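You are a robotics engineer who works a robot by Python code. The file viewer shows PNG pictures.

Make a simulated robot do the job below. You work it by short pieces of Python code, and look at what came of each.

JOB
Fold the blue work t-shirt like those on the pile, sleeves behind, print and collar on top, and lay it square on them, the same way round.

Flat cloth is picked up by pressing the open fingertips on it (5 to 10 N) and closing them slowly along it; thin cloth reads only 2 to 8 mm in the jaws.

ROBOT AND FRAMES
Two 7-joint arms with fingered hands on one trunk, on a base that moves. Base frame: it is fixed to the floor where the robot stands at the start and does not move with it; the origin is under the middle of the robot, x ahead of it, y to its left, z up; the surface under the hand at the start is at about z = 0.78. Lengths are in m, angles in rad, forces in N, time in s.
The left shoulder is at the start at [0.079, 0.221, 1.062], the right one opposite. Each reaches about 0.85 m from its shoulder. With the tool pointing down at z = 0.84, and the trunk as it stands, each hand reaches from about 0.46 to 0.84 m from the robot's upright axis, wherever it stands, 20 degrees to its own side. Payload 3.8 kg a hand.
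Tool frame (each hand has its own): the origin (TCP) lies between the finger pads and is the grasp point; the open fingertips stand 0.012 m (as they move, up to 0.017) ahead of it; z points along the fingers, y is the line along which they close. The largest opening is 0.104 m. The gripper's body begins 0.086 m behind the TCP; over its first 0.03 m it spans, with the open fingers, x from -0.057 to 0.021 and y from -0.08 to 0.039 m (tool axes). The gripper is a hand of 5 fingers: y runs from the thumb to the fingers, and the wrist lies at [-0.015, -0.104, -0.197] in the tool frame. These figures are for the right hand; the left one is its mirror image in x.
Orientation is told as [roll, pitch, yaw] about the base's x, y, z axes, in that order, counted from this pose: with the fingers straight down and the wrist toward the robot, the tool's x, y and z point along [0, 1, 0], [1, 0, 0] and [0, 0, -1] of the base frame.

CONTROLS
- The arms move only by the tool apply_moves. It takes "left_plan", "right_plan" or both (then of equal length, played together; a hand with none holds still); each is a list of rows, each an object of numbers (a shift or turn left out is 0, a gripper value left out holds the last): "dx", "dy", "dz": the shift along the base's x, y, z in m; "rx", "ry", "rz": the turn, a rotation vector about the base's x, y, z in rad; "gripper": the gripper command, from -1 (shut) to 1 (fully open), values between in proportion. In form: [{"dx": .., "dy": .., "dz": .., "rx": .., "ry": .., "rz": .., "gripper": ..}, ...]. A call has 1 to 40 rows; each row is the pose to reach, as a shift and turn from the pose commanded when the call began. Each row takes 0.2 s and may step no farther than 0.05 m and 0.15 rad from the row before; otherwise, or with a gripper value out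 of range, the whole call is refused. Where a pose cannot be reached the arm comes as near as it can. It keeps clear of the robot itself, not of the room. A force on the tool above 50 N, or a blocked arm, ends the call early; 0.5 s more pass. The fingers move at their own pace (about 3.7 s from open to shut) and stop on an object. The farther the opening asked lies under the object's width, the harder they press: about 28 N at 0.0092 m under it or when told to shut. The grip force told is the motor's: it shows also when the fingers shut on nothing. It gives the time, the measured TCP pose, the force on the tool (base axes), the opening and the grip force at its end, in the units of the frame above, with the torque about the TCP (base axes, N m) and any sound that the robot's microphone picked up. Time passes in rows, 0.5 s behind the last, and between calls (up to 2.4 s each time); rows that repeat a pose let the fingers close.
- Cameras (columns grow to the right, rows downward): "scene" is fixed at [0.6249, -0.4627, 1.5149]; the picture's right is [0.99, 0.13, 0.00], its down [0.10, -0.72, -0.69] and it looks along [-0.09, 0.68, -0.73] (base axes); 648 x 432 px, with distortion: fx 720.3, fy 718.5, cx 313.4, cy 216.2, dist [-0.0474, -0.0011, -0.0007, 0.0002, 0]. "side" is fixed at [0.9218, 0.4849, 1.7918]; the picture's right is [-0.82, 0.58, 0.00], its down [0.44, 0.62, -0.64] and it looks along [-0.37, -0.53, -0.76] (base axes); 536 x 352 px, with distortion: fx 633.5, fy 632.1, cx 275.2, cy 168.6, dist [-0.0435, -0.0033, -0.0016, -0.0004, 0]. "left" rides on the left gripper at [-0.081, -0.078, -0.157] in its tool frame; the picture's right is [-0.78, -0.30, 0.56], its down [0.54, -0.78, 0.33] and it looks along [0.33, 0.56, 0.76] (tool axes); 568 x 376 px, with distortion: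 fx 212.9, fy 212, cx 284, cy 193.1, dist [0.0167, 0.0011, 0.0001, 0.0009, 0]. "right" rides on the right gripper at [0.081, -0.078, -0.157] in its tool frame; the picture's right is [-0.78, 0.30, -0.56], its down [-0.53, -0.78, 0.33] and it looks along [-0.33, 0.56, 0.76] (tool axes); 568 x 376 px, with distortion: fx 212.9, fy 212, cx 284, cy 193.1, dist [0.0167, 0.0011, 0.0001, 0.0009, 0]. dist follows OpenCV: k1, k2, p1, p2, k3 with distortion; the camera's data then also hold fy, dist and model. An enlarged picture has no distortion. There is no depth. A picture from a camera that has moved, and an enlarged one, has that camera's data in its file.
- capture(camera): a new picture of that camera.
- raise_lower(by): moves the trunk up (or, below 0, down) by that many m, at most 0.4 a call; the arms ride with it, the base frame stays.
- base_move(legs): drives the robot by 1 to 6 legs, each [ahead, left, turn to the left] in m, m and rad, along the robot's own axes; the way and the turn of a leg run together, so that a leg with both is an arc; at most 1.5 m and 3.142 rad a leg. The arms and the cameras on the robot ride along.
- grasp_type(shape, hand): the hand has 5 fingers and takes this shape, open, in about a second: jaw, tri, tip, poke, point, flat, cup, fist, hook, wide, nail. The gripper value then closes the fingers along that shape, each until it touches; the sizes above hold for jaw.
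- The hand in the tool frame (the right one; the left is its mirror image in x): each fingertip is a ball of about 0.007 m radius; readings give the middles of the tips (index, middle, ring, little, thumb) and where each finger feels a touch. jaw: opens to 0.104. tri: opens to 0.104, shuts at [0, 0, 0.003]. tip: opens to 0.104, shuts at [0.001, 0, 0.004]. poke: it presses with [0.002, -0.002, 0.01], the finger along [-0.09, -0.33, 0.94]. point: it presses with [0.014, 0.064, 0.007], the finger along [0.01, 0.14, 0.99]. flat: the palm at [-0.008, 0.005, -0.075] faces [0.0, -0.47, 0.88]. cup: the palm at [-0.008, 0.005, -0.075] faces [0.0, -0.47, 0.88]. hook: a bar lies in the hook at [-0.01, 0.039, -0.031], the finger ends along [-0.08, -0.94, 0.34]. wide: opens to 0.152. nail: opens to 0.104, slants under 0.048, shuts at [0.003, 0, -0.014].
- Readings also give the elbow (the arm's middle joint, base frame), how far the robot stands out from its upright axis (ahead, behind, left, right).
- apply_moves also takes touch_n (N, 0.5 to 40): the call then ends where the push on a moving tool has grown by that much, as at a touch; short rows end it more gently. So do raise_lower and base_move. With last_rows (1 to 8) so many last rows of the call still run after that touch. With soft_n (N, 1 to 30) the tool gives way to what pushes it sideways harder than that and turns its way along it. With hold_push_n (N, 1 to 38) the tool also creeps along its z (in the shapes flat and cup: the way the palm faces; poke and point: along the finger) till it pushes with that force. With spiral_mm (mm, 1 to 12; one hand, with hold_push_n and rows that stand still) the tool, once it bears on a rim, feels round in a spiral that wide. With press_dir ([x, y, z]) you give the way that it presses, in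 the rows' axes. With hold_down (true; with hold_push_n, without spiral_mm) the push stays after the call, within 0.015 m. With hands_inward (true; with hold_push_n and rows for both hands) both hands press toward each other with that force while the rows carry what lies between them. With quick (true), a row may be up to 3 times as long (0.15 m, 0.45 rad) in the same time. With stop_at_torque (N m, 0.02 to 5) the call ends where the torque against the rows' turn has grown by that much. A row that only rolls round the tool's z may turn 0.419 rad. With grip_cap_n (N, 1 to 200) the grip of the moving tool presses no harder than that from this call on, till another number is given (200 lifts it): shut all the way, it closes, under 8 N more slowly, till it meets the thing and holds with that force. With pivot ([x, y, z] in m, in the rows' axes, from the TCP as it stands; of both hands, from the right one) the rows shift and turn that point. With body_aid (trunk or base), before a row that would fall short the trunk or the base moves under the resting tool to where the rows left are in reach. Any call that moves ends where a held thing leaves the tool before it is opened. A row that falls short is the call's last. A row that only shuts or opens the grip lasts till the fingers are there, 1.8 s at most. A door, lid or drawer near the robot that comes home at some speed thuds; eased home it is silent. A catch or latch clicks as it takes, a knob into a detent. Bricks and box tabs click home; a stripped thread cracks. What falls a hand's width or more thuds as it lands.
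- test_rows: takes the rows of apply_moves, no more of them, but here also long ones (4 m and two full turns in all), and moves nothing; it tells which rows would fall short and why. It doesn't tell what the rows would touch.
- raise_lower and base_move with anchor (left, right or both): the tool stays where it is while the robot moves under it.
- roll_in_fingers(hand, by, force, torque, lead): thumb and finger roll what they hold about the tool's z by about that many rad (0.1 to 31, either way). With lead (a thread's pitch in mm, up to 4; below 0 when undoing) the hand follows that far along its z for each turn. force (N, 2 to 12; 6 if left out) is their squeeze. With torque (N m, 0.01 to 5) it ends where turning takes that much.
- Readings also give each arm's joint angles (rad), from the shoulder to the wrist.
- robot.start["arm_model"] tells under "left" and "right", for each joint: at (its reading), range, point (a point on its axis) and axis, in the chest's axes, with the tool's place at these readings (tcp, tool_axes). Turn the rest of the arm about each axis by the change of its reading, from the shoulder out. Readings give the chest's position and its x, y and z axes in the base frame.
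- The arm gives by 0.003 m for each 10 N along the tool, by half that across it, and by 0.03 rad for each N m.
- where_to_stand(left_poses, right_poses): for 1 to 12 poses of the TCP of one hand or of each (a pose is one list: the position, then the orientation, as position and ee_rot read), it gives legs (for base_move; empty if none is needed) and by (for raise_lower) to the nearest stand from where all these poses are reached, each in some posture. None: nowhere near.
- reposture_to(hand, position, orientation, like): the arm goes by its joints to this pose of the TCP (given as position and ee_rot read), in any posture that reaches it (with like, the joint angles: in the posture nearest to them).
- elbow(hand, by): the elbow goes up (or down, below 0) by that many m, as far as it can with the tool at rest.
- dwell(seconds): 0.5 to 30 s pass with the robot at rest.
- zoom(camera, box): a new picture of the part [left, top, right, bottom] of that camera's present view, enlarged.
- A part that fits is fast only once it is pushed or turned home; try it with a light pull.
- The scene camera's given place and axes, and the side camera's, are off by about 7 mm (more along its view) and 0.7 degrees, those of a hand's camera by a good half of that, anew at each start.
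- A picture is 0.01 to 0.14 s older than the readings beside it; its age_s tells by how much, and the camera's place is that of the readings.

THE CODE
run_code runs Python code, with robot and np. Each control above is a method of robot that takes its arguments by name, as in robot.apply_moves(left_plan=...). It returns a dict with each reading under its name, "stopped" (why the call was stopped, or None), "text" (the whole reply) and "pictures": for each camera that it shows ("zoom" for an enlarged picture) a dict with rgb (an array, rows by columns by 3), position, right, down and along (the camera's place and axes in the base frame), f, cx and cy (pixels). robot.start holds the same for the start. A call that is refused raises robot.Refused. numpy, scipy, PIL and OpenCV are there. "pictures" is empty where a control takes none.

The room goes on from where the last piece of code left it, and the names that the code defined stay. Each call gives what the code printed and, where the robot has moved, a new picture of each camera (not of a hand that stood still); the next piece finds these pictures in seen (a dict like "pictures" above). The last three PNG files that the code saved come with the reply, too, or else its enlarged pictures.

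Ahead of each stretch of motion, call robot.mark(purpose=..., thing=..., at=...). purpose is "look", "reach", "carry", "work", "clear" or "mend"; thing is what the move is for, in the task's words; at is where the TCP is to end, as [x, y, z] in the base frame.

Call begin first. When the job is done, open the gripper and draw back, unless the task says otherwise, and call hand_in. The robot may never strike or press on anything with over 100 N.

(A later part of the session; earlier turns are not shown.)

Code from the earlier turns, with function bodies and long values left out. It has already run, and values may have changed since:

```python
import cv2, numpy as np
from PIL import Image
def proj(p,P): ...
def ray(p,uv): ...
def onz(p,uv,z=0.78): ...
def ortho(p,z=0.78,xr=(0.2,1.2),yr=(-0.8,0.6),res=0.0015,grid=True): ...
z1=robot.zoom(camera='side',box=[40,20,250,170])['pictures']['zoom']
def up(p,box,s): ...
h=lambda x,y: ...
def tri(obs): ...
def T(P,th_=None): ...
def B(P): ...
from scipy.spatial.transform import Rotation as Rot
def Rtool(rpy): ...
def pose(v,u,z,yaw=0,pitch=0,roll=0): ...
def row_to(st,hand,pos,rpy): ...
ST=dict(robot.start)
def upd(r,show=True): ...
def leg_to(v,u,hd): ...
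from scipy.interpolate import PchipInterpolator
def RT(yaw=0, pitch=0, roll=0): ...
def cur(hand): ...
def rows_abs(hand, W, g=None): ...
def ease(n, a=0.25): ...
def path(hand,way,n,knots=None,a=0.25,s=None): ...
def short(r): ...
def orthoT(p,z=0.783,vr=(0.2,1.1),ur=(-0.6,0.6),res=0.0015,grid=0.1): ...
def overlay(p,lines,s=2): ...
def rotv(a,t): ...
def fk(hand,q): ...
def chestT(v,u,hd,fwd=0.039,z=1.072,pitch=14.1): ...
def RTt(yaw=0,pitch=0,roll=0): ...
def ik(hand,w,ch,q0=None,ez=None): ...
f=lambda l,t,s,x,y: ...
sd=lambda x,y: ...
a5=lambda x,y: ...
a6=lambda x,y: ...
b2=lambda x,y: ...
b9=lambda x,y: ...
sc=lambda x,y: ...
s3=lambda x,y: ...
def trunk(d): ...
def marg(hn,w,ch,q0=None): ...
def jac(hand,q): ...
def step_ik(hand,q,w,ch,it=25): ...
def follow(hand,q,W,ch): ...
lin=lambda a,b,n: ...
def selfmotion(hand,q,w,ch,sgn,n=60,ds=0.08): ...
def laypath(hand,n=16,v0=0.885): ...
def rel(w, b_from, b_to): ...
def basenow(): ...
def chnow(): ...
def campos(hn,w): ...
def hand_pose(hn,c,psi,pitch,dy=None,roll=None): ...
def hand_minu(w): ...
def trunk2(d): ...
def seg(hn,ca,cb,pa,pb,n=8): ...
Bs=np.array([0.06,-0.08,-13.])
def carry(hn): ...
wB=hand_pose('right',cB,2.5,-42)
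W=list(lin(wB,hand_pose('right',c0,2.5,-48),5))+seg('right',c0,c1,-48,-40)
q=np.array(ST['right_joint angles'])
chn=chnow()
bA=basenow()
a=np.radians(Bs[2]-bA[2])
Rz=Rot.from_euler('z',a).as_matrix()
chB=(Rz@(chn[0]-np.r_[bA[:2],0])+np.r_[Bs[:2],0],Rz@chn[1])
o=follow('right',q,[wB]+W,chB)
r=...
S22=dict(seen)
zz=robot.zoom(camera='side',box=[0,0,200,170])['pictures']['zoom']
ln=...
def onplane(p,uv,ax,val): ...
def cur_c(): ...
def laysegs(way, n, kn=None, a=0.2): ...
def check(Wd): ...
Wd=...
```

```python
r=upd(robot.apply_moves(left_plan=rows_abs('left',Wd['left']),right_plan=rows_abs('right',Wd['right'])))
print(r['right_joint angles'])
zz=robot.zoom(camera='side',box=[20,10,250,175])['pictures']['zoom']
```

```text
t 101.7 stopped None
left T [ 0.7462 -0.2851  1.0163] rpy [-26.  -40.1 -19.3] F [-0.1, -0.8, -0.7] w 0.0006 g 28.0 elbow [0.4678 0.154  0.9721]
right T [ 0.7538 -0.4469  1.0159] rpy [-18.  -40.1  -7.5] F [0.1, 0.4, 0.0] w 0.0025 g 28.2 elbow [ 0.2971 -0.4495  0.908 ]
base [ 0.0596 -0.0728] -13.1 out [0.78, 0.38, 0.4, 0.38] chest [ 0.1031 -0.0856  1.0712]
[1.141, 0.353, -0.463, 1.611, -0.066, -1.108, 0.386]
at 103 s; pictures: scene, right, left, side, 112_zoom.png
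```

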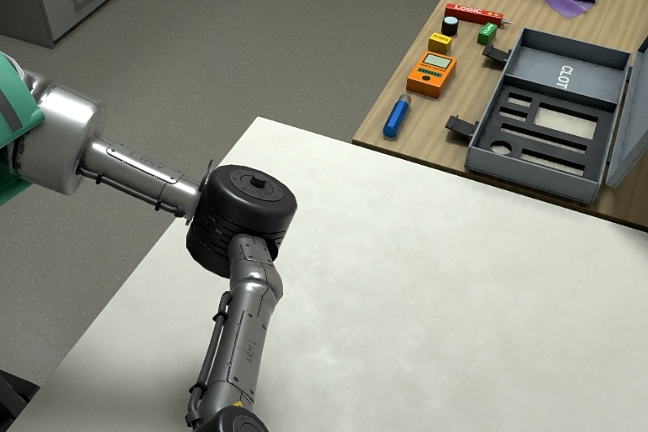

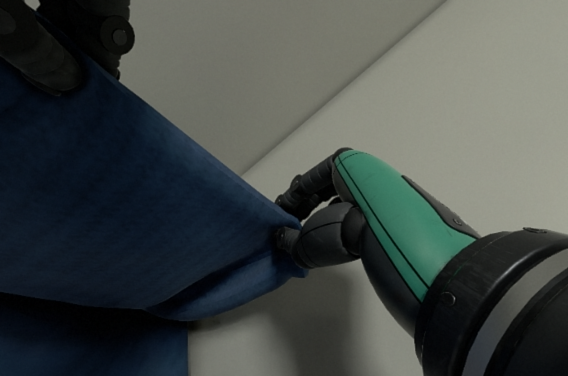

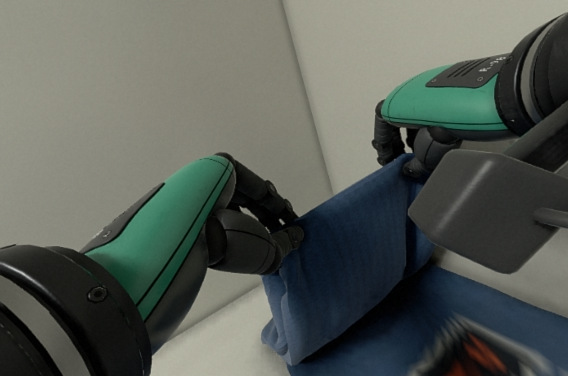

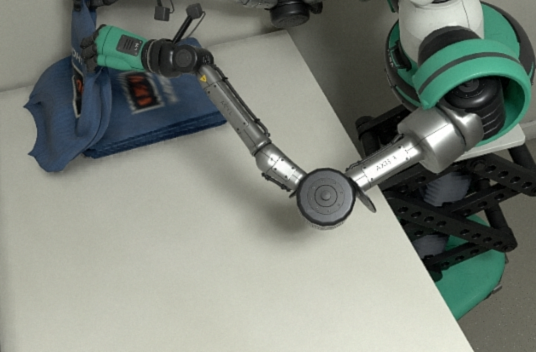

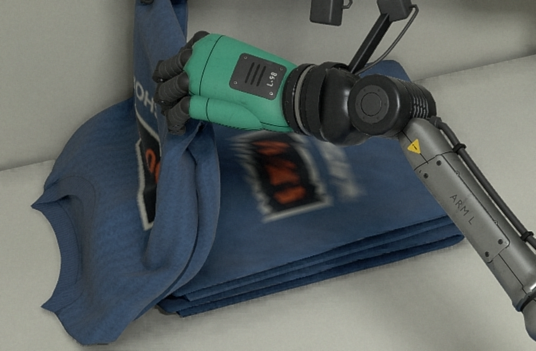

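```python
S23=dict(seen)
Image.fromarray(np.hstack([orthoT(zz,z=0.815,vr=(0.45,1.0),ur=(-0.6,-0.12),res=0.001,grid=0.05),orthoT(S23['left'],z=0.818,vr=(0.45,1.0),ur=(-0.6,-0.12),res=0.001,grid=0.05),orthoT(S23['right'],z=0.818,vr=(0.45,1.0),ur=(-0.6,-0.12),res=0.001,grid=0.05)])).save('a.png')
Image.fromarray(robot.zoom(camera='left',box=[240,210,480,376])['pictures']['zoom']['rgb']).save('b.png')
Image.fromarray(robot.zoom(camera='side',box=[15,50,135,180])['pictures']['zoom']['rgb']).save('c.png')
bN=basenow();chn=chnow()
def ch_at(b):
    a=np.radians(b[2]-bN[2]);Rz=Rot.from_euler('z',a).as_matrix();return (Rz@(chn[0]-np.r_[bN[:2],0])+np.r_[b[:2],0],Rz@chn[1])
for C in [(-0.06,-0.07,-13),(-0.07,-0.05,-13),(-0.05,-0.02,-13),(-0.04,0.02,-15),(-0.06,-0.02,-12),(-0.03,0.04,-16)]:
    C=np.array(C,float);o_=[]
    for hn in('right','left'):
        q=np.array(ST[hn+'_joint angles']);em=0
        for s in np.linspace(0,1,9)[1:]:
            q,e,er,P=step_ik(hn,q,cur(hn),ch_at(bN+(C-bN)*s));em=max(em,e)
        W=seg(hn,cur_c(),np.array([0.535,-0.383,0.848]),-40,-28)
        o=follow(hn,q,W,ch_at(C))
        o_.append('%s err %.3f q4 %.2f el %s -> %s q2 %.2f'%(hn[0],max(em,max(x[1] for x in o)),q[3],P[3].round(3),o[-1][3][3].round(3),q[1]))
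    print(C,*o_)
```

```text
[ -0.06  -0.07 -13.  ] r err 0.000 q4 0.82 el [ 0.245 -0.387  0.995] -> [ 0.072 -0.475  0.843] q2 0.11 l err 0.000 q4 0.88 el [0.361 0.093 1.029] -> [0.308 0.168 0.894] q2 0.21
[ -0.07  -0.05 -13.  ] r err 0.000 q4 0.68 el [ 0.239 -0.365  1.013] -> [ 0.066 -0.46   0.849] q2 0.10 l err 0.000 q4 0.69 el [0.347 0.079 1.042] -> [0.305 0.168 0.9  ] q2 0.10
[ -0.05  -0.02 -13.  ] r err 0.000 q4 0.84 el [ 0.246 -0.362  0.992] -> [ 0.061 -0.448  0.854] q2 0.19 l err 0.000 q4 0.73 el [0.363 0.096 1.036] -> [0.321 0.172 0.893] q2 0.05
[ -0.04   0.02 -15.  ] r err 0.000 q4 0.77 el [ 0.245 -0.335  1.002] -> [ 0.054 -0.421  0.862] q2 0.20 l err 0.000 q4 0.67 el [0.371 0.105 1.037] -> [0.336 0.175 0.893] q2 -0.01
[ -0.06  -0.02 -12.  ] r err 0.000 q4 0.78 el [ 0.244 -0.357  0.999] -> [ 0.06  -0.447  0.855] q2 0.19 l err 0.000 q4 0.54 el [0.344 0.076 1.049] -> [0.313 0.171 0.901] q2 -0.04
[ -0.03   0.04 -16.  ] r err 0.000 q4 0.77 el [ 0.246 -0.324  1.002] -> [ 0.051 -0.408  0.866] q2 0.22 l err 0.000 q4 0.68 el [0.38  0.113 1.034] -> [0.346 0.177 0.893] q2 -0.03
at 107 s; pictures: a.png, b.png, c.png
```

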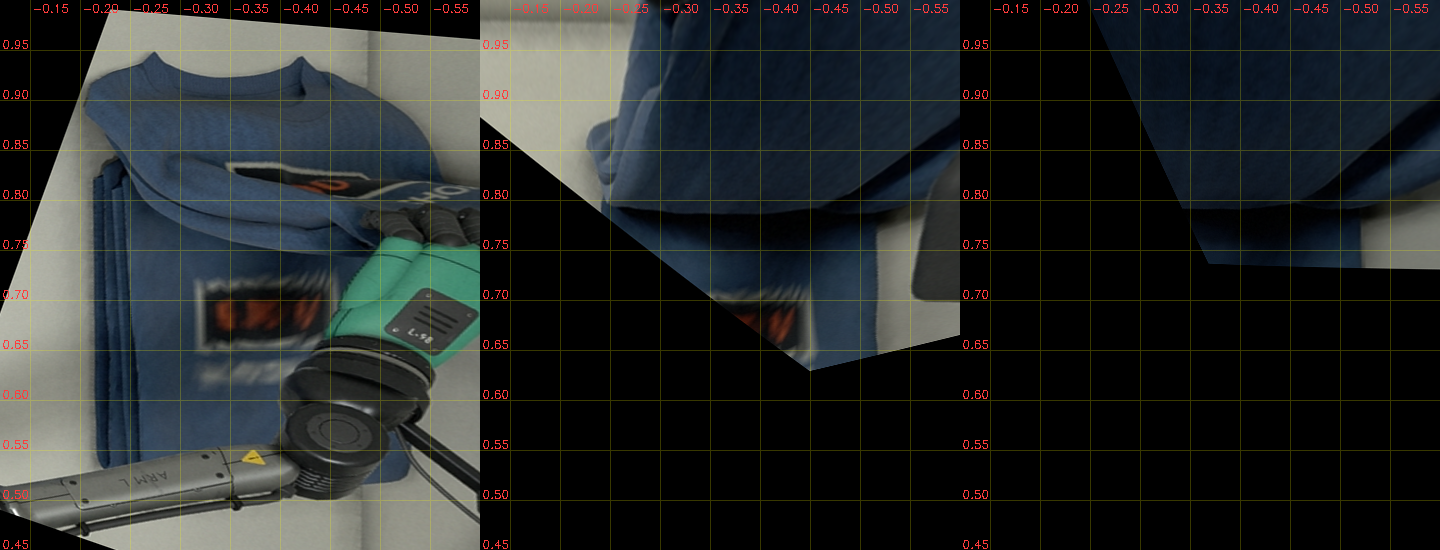

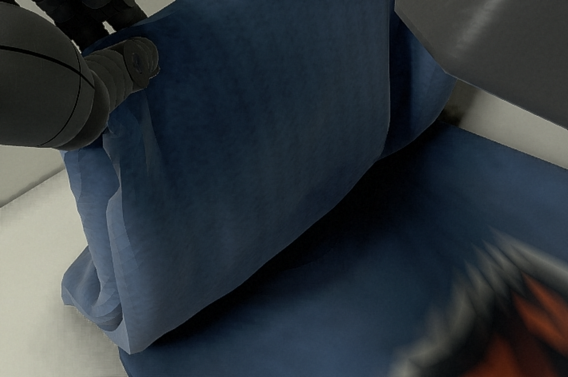

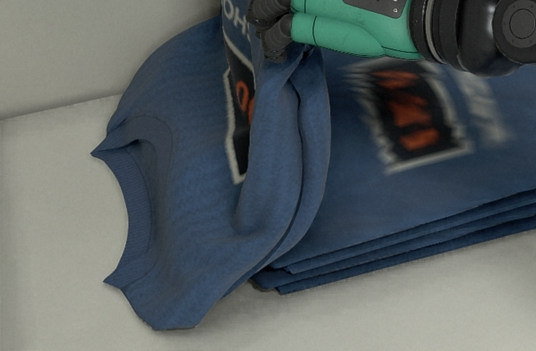

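```python
C=np.array([-0.035,0.04,-15.5])
r=upd(robot.base_move(legs=[leg_to(*C)],anchor='both'))
print(r['right_joint angles'],r['left_joint angles'])
Wd=laysegs([[0.70,-0.378,0.985,-38],[0.60,-0.384,0.90,-32]],12)
check(Wd)
```

```text
t 113.4 stopped None
left T [ 0.7453 -0.284   1.0162] rpy [-25.6 -40.  -19.8] F [-0.1, -0.8, -0.6] w 0.0006 g 27.7 elbow [0.3674 0.1047 1.0401]
right T [ 0.7527 -0.4459  1.0162] rpy [-17.7 -40.1  -7.5] F [-0.1, 1.0, -0.5] w 0.0025 g 27.9 elbow [ 0.2443 -0.3208  1.004 ]
base [-0.0301  0.0369] -15.4 out [0.91, 0.37, 0.35, 0.34] chest [0.0065 0.0249 1.0709]
[1.525, 0.215, -0.466, 0.745, 0.087, -0.614, 0.194] [1.695, -0.077, -1.073, 0.588, 0.627, -0.368, 0.791]
right err 0.0001 minq4 0.80 elbow end [ 0.116 -0.389  0.882] min u -0.389 z 0.882 wrist u -0.386
left err 0.0000 minq4 0.65 elbow end [0.354 0.164 0.925] min u 0.110 z 0.925 wrist u -0.141
hand min u -0.503
every row is in reach
at 114 s; pictures: scene, side
```

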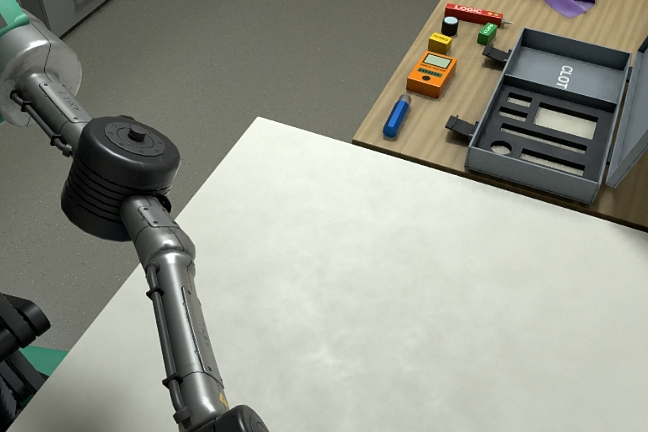

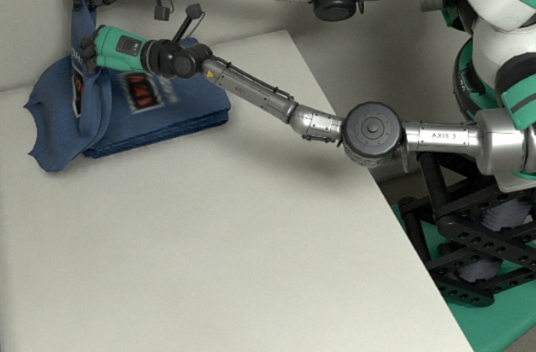

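```python
r=upd(robot.apply_moves(left_plan=rows_abs('left',Wd['left']),right_plan=rows_abs('right',Wd['right'])))
print(r['right_joint angles'])
zz=robot.zoom(camera='side',box=[20,10,250,175])['pictures']['zoom']
Image.fromarray(zz['rgb']).save('b.png')
Image.fromarray(orthoT(zz,z=0.83,vr=(0.45,1.0),ur=(-0.6,-0.12),res=0.001,grid=0.05)).save('a.png')
```

```text
t 116.8 stopped None
left T [ 0.5953 -0.2946  0.9001] rpy [-26.  -32.2 -19.5] F [-0.1, -0.7, -0.5] w 0.0006 g 27.1 elbow [0.3592 0.1688 0.933 ]
right T [ 0.6025 -0.4569  0.9001] rpy [-18.3 -32.1  -7.5] F [0.3, 0.7, 0.0] w 0.0025 g 28.1 elbow [ 0.1163 -0.387   0.88  ]
base [-0.0301  0.0369] -15.4 out [0.78, 0.37, 0.35, 0.44] chest [0.0063 0.0251 1.0708]
[0.911, 0.562, -0.351, 1.592, 0.171, -0.918, 0.253]
at 118 s; pictures: scene, right, left, side, b.png, a.png
```

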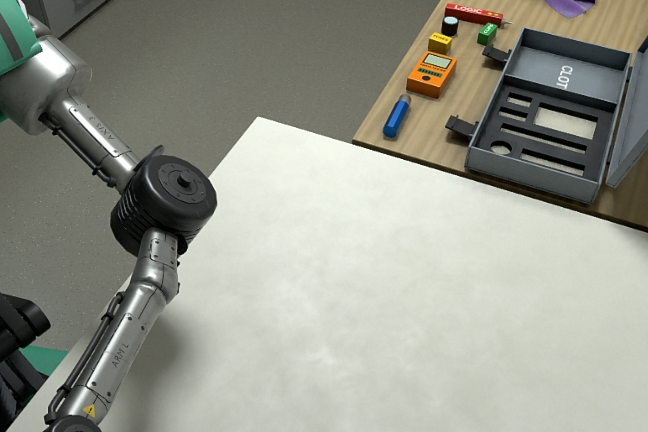

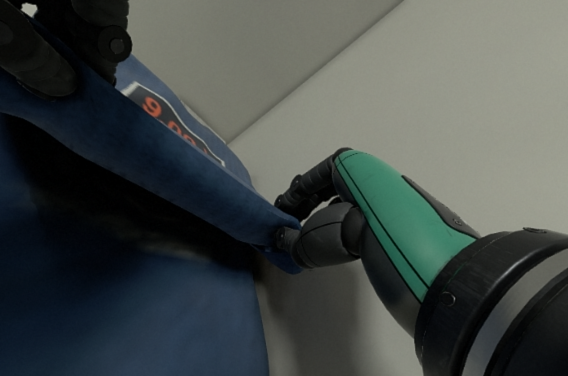

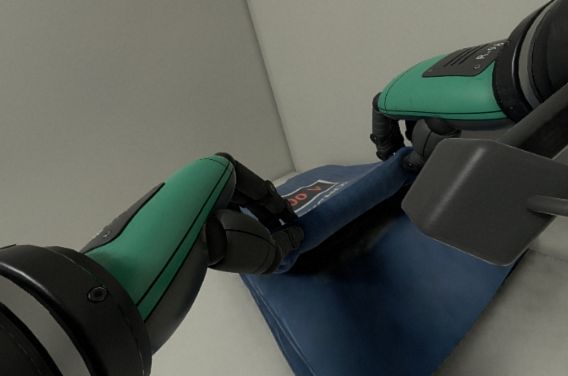

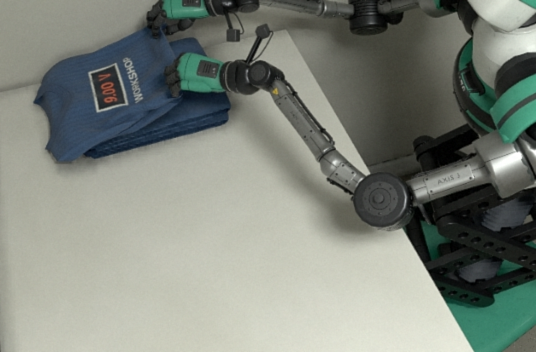

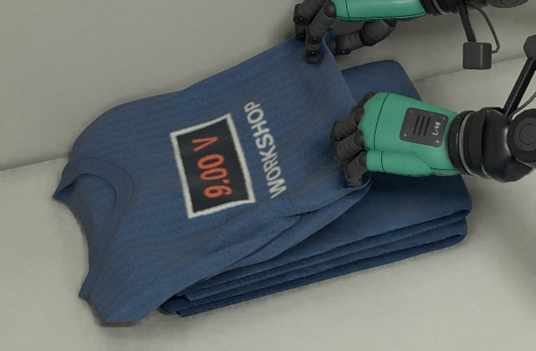

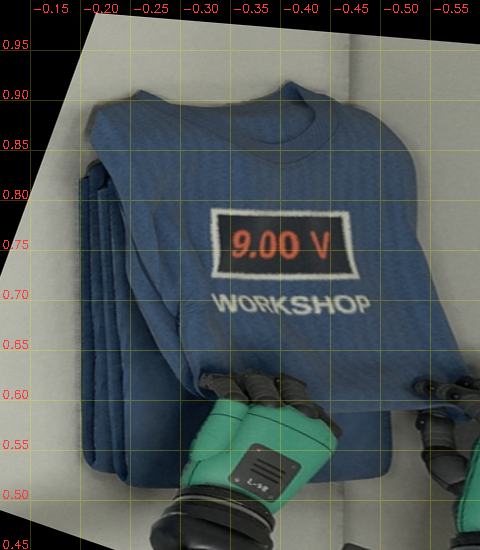

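```python
S24=dict(seen)
print('corner',T(onz(S24['right'],(228,143),0.78)),T(onz(S24['left'],(295,173),0.78)),T(onz(S24['left'],(528,250),0.78)))
Wd=laysegs([[0.565,-0.387,0.872,-30],[0.542,-0.388,0.851,-28]],7)
if check(Wd):
    r=upd(robot.apply_moves(left_plan=rows_abs('left',Wd['left']),right_plan=rows_abs('right',Wd['right'])))
    zz=robot.zoom(camera='side',box=[20,10,250,175])['pictures']['zoom']
    Image.fromarray(zz['rgb']).save('b.png')
    Image.fromarray(np.hstack([orthoT(zz,z=0.83,vr=(0.45,1.0),ur=(-0.6,-0.12),res=0.001,grid=0.05),orthoT(z1,z=0.83,vr=(0.45,1.0),ur=(-0.6,-0.12),res=0.001,grid=0.05)])).save('a.png')
```

```text
corner [ 1.0305 -0.5397  0.78  ] [ 1.0075 -0.5258  0.78  ] [ 0.5049 -0.5174  0.78  ]
right err 0.0001 minq4 1.61 elbow end [ 0.06  -0.402  0.863] min u -0.402 z 0.863 wrist u -0.391
left err 0.0002 minq4 1.38 elbow end [0.343 0.171 0.903] min u 0.168 z 0.903 wrist u -0.147
hand min u -0.507
every row is in reach
t 121.8 stopped None
left T [ 0.539  -0.2995  0.8513] rpy [-26.2 -27.9 -19.3] F [0.6, -0.8, 0.7] w 0.0007 g 27.3 elbow [0.3429 0.1706 0.9041]
right T [ 0.5453 -0.4605  0.8511] rpy [-17.9 -28.1  -7.2] F [0.6, 0.5, 0.9] w 0.0025 g 27.6 elbow [ 0.0591 -0.4017  0.864 ]
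base [-0.0301  0.0369] -15.4 out [0.72, 0.37, 0.35, 0.47] chest [0.0062 0.0252 1.0712]
at 123 s; pictures: scene, right, left, side, b.png, a.png
```

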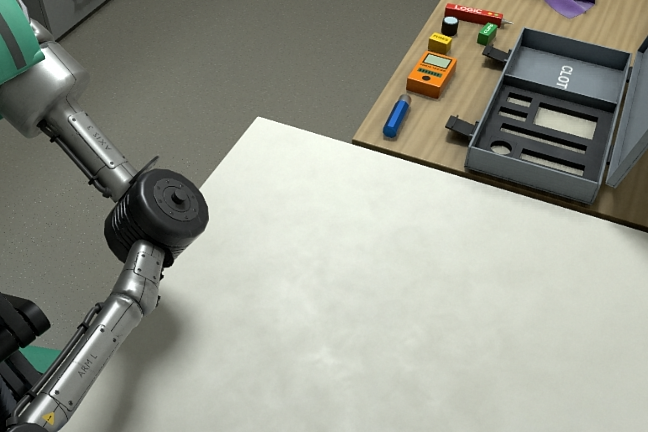

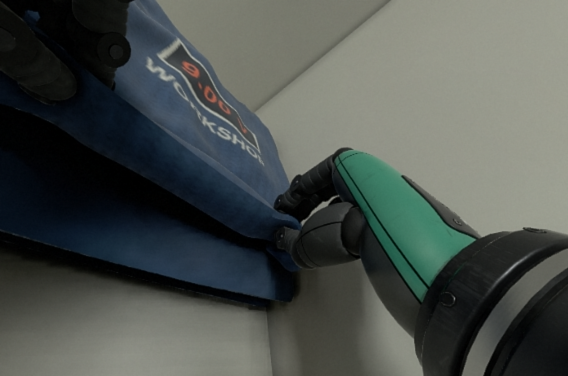

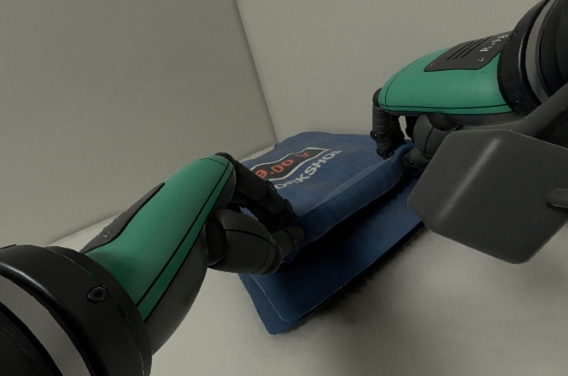

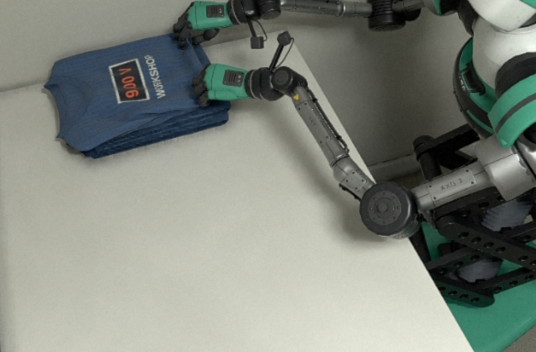

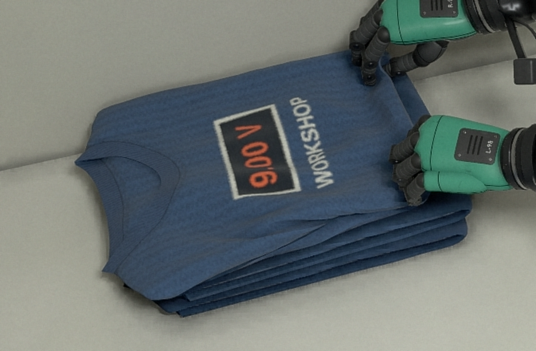

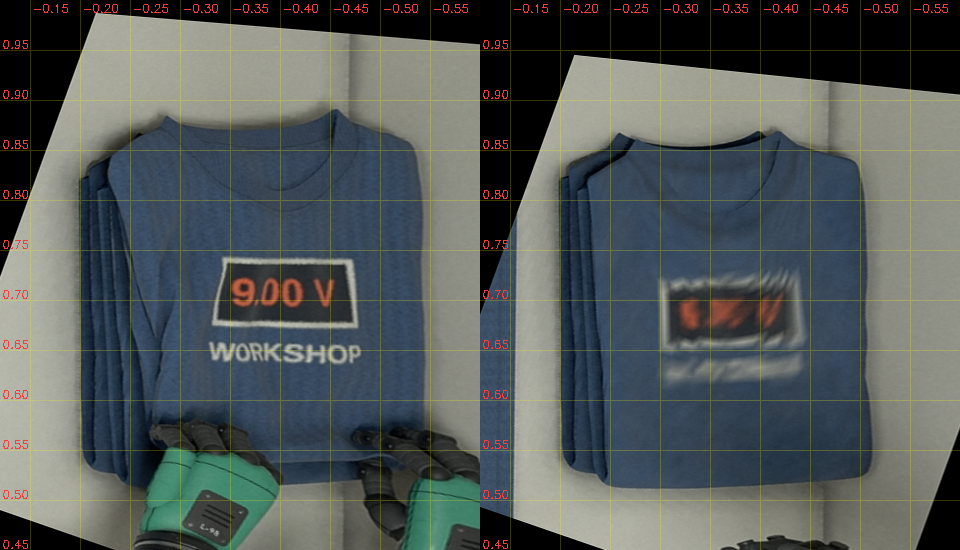

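```python
S25=dict(seen)
v=[0.537,0.530,0.525,0.522,0.519,0.515,0.511,0.506,0.499,0.490,0.480,0.472]
z=[0.852,0.852,0.851,0.851,0.851,0.851,0.852,0.855,0.863,0.880,0.903,0.92]
g=[-1,-1,-1,-0.9,-0.8,-0.7,-0.6,-0.5,-0.4,-0.35,-0.35,-0.35]
uu=np.interp(np.arange(12),[0,7,11],[-0.388,-0.388,-0.375])
Wd={hn:np.array([hand_pose(hn,[a,u_,b],2.5,-28) for a,b,u_ in zip(v,z,uu)]) for hn in('right','left')}
if check(Wd):
    robot.mark(purpose='clear',thing='blue work t-shirt',at=list(B(Wd['right'][-1][:3])))
    r=upd(robot.apply_moves(left_plan=rows_abs('left',Wd['left'],g),right_plan=rows_abs('right',Wd['right'],g)))
    zz=robot.zoom(camera='side',box=[20,10,250,175])['pictures']['zoom']
    Image.fromarray(zz['rgb']).save('b.png')
    Image.fromarray(np.hstack([orthoT(zz,z=0.84,vr=(0.45,1.0),ur=(-0.6,-0.12),res=0.001,grid=0.05),orthoT(z1,z=0.818,vr=(0.45,1.0),ur=(-0.6,-0.12),res=0.001,grid=0.05)])).save('a.png')
```

```text
right err 0.0001 minq4 1.78 elbow end [ 0.016 -0.429  0.883] min u -0.429 z 0.863 wrist u -0.391
left err 0.0001 minq4 1.51 elbow end [0.348 0.175 0.91 ] min u 0.172 z 0.895 wrist u -0.147
hand min u -0.507
every row is in reach
t 128.7 stopped None
left T [ 0.4676 -0.2856  0.92  ] rpy [-25.7 -27.9 -19.9] F [0.1, 0.1, -0.3] w 0.0318 g 0.0 elbow [0.3473 0.1748 0.909 ]
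right T [ 0.4741 -0.4488  0.9202] rpy [-17.9 -28.2  -7.6] F [-0.1, -0.1, -0.1] w 0.0325 g 0.0 elbow [ 0.0132 -0.431   0.885 ]
base [-0.0301  0.0369] -15.4 out [0.66, 0.37, 0.35, 0.52] chest [0.006  0.0252 1.071 ]
at 129 s; pictures: scene, right, left, side, b.png, a.png
```

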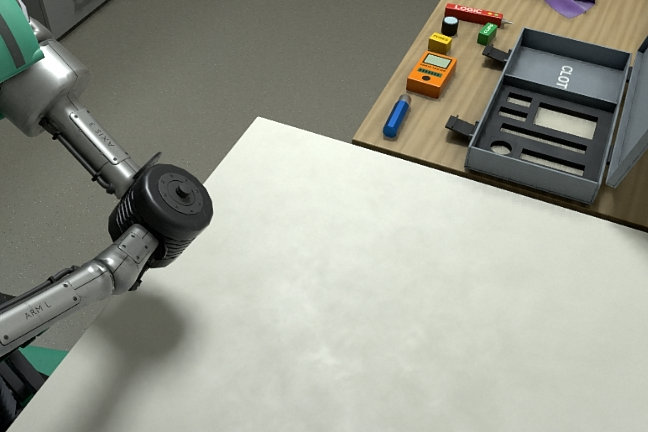

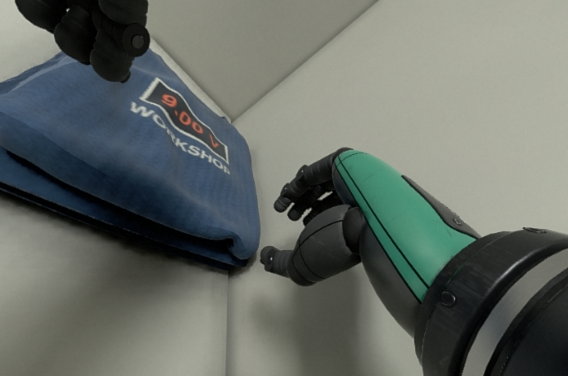

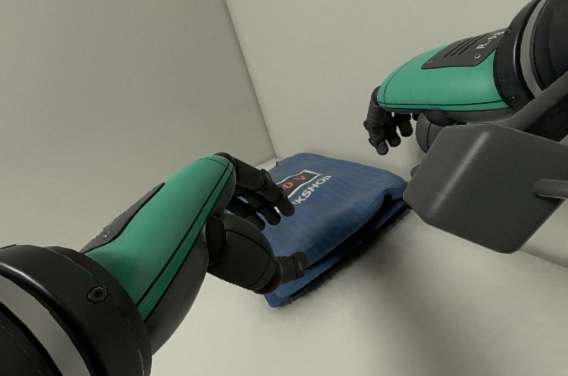

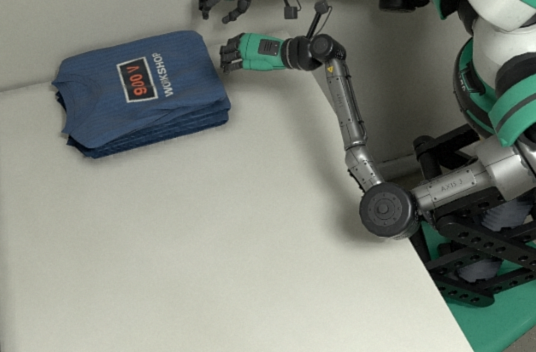

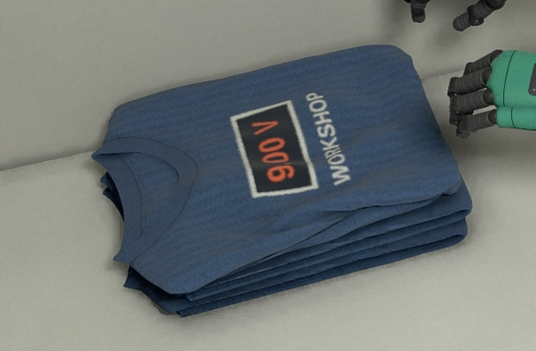

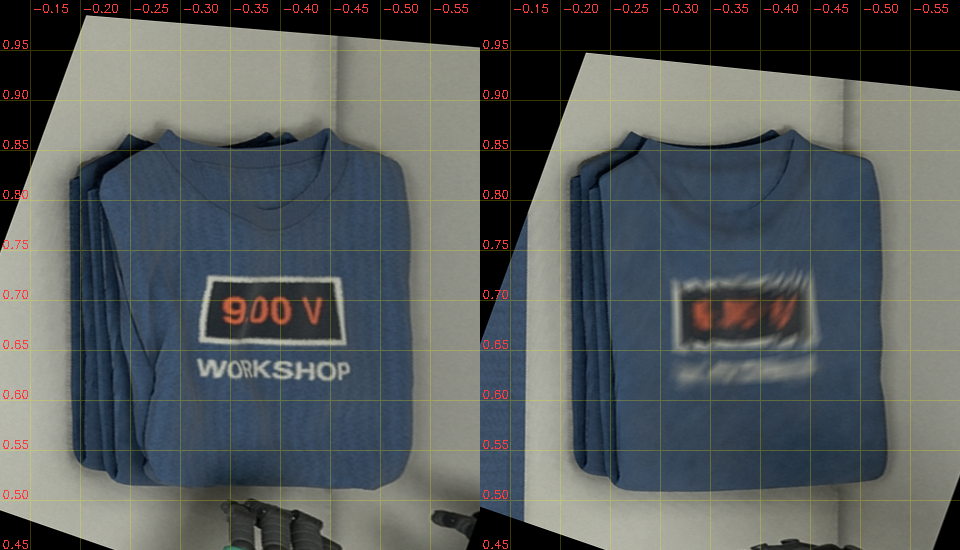

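```python
S26=dict(seen)
za=robot.zoom(camera='side',box=[45,70,155,165])['pictures']['zoom']
zb=robot.zoom(camera='side',box=[135,55,245,150])['pictures']['zoom']
zc=robot.zoom(camera='right',box=[0,30,280,290])['pictures']['zoom']
zd=robot.zoom(camera='left',box=[240,140,430,320])['pictures']['zoom']
Image.fromarray(np.vstack([za['rgb'],zb['rgb']])).save('a.png')
Image.fromarray(cv2.resize(zc['rgb'],None,fx=2,fy=2,interpolation=cv2.INTER_CUBIC)).save('b.png')
Image.fromarray(cv2.resize(zd['rgb'],None,fx=2,fy=2,interpolation=cv2.INTER_CUBIC)).save('c.png')
for nm,a,b in(('print BL',(319,187),(139,100)),('print BR',(290,100),(229,166)),('print TL',(252,197),(157,77)),('print TR',(230,117),(226,146))):
    X,e=tri([(zz,a),(S26['right'],b)]);print(nm,T(X),e)
```

```text
print BL [ 0.6559 -0.3226  0.834 ] [0.0022, 0.0022]
print BR [ 0.6557 -0.4618  0.8425] [0.0002, 0.0002]
print TL [ 0.7246 -0.3218  0.843 ] [0.0021, 0.0021]
print TR [ 0.7224 -0.4612  0.8367] [0.0014, 0.0014]
at 129 s; pictures: a.png, b.png, c.png
```

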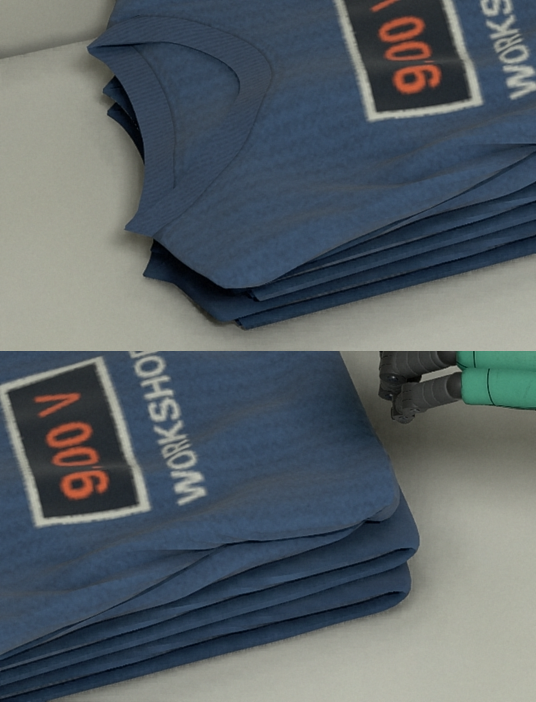

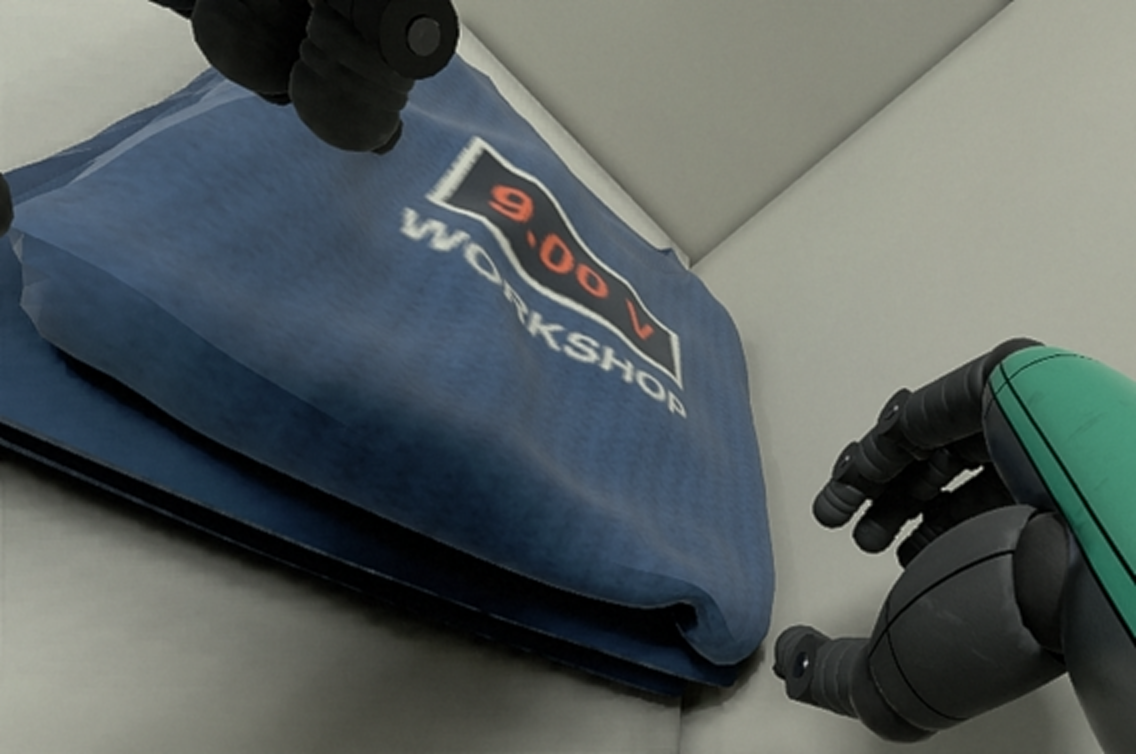

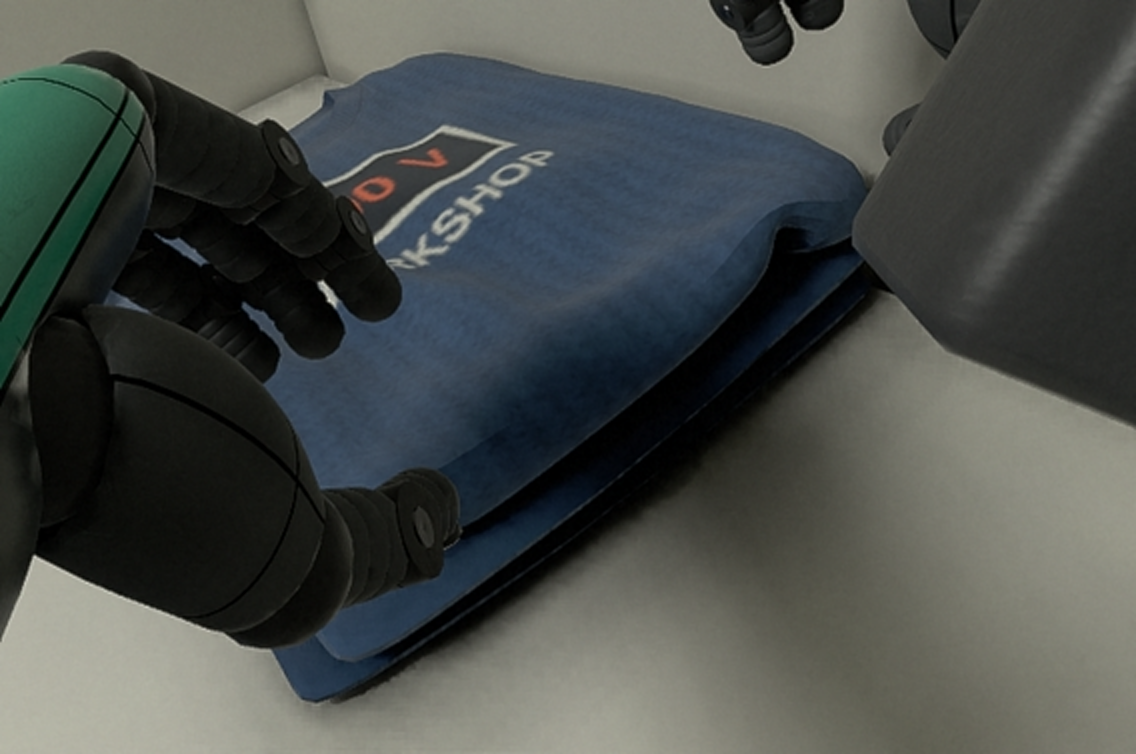

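```python
n=11
Wd={'right':path('right',[[0.47,-0.30,1.02,-10,-25,-8]],n),'left':path('left',[[0.48,-0.02,1.02,-18,-22,-10]],n)}
g=np.minimum(1,-0.35+0.125*np.arange(1,n+1))
if check(Wd):
    robot.mark(purpose='clear',thing='blue work t-shirt',at=list(B(Wd['right'][-1][:3])))
    r=upd(robot.apply_moves(left_plan=rows_abs('left',Wd['left'],g),right_plan=rows_abs('right',Wd['right'],g)))
    zz2=robot.zoom(camera='side',box=[20,10,250,175])['pictures']['zoom']
```

```text
right err 0.0001 minq4 2.10 elbow end [ 0.133 -0.398  0.907] min u -0.430 z 0.885 wrist u -0.374
left err 0.0000 minq4 1.82 elbow end [0.354 0.346 0.967] min u 0.182 z 0.910 wrist u -0.126
hand min u -0.490
every row is in reach
t 131.5 stopped None
left T [ 0.4803 -0.0197  1.0197] rpy [-10.  -22.2 -17.7] F [0.1, -0.2, 0.2] w 0.0959 g 0.1 elbow [0.3541 0.3468 0.9679]
right T [ 0.4708 -0.3001  1.0195] rpy [ -8.  -24.7 -10. ] F [-0.1, -0.1, 0.1] w 0.1021 g 0.1 elbow [ 0.1345 -0.3967  0.9062]
base [-0.0301  0.0369] -15.4 out [0.64, 0.37, 0.48, 0.44] chest [0.0062 0.0251 1.0709]
at 132 s; pictures: scene, right, left, side, 136_zoom.png
```

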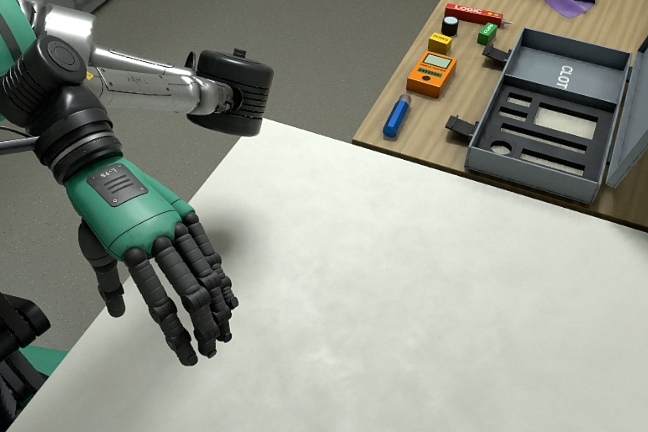

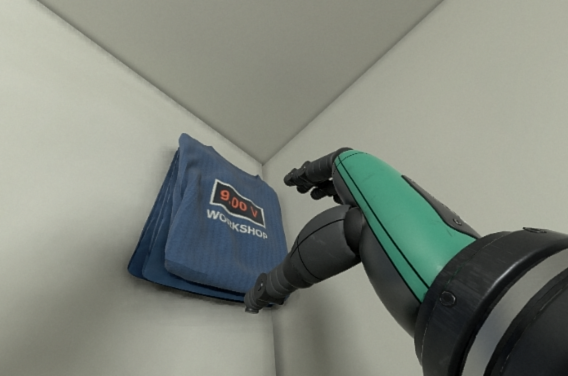

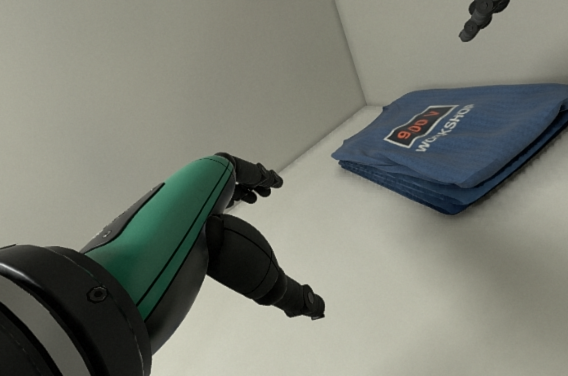

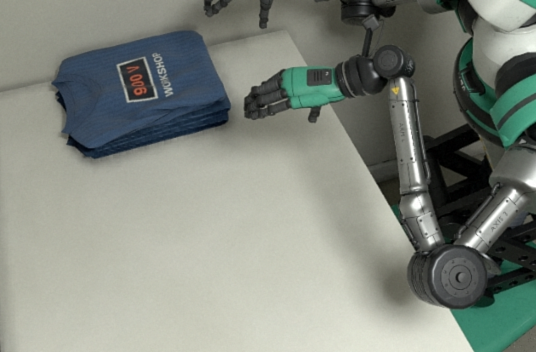

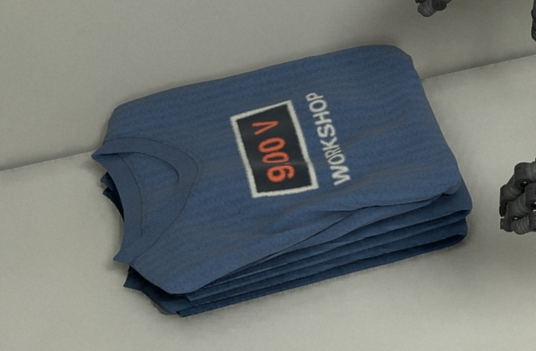

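```python
S27=dict(seen)
pile=np.array([[0.51,-0.254],[0.82,-0.235],[0.865,-0.29],[0.871,-0.44],[0.839,-0.512],[0.521,-0.528]])
ims=[]
for p in(zz2,S27['right'],S27['left']):
    im=orthoT(p,z=0.835,vr=(0.45,0.95),ur=(-0.58,-0.18),res=0.001,grid=0.05)
    cv2.polylines(im,[np.c_[(-0.18-pile[:,1])/0.001,(0.95-pile[:,0])/0.001].astype(np.int32)],True,(0,255,255),1);ims.append(im)
Image.fromarray(np.hstack(ims)).save('a.png')
```

```text
at 132 s; pictures: a.png
```

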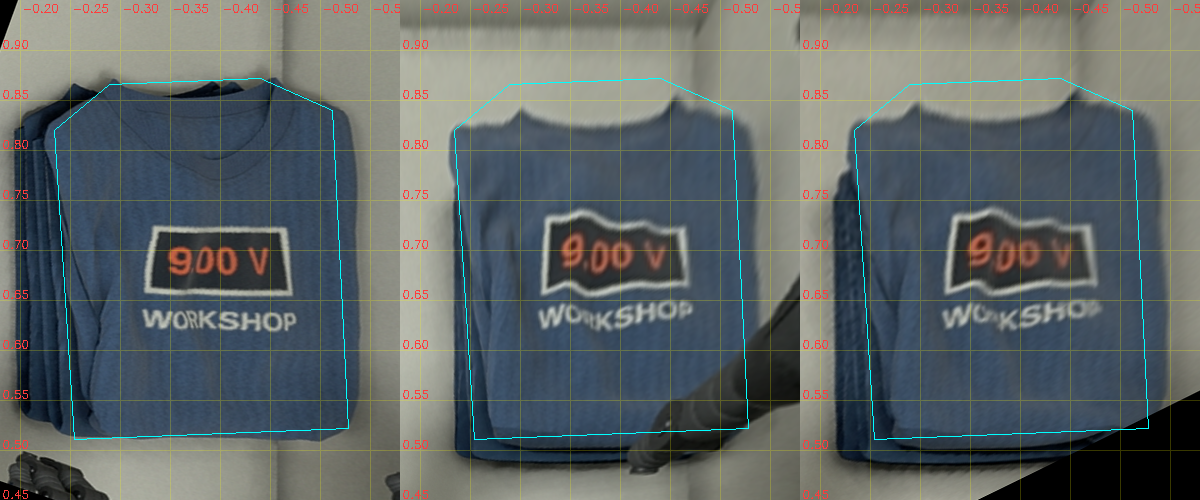

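Request:
hand_in()

```text
Handed in.
```

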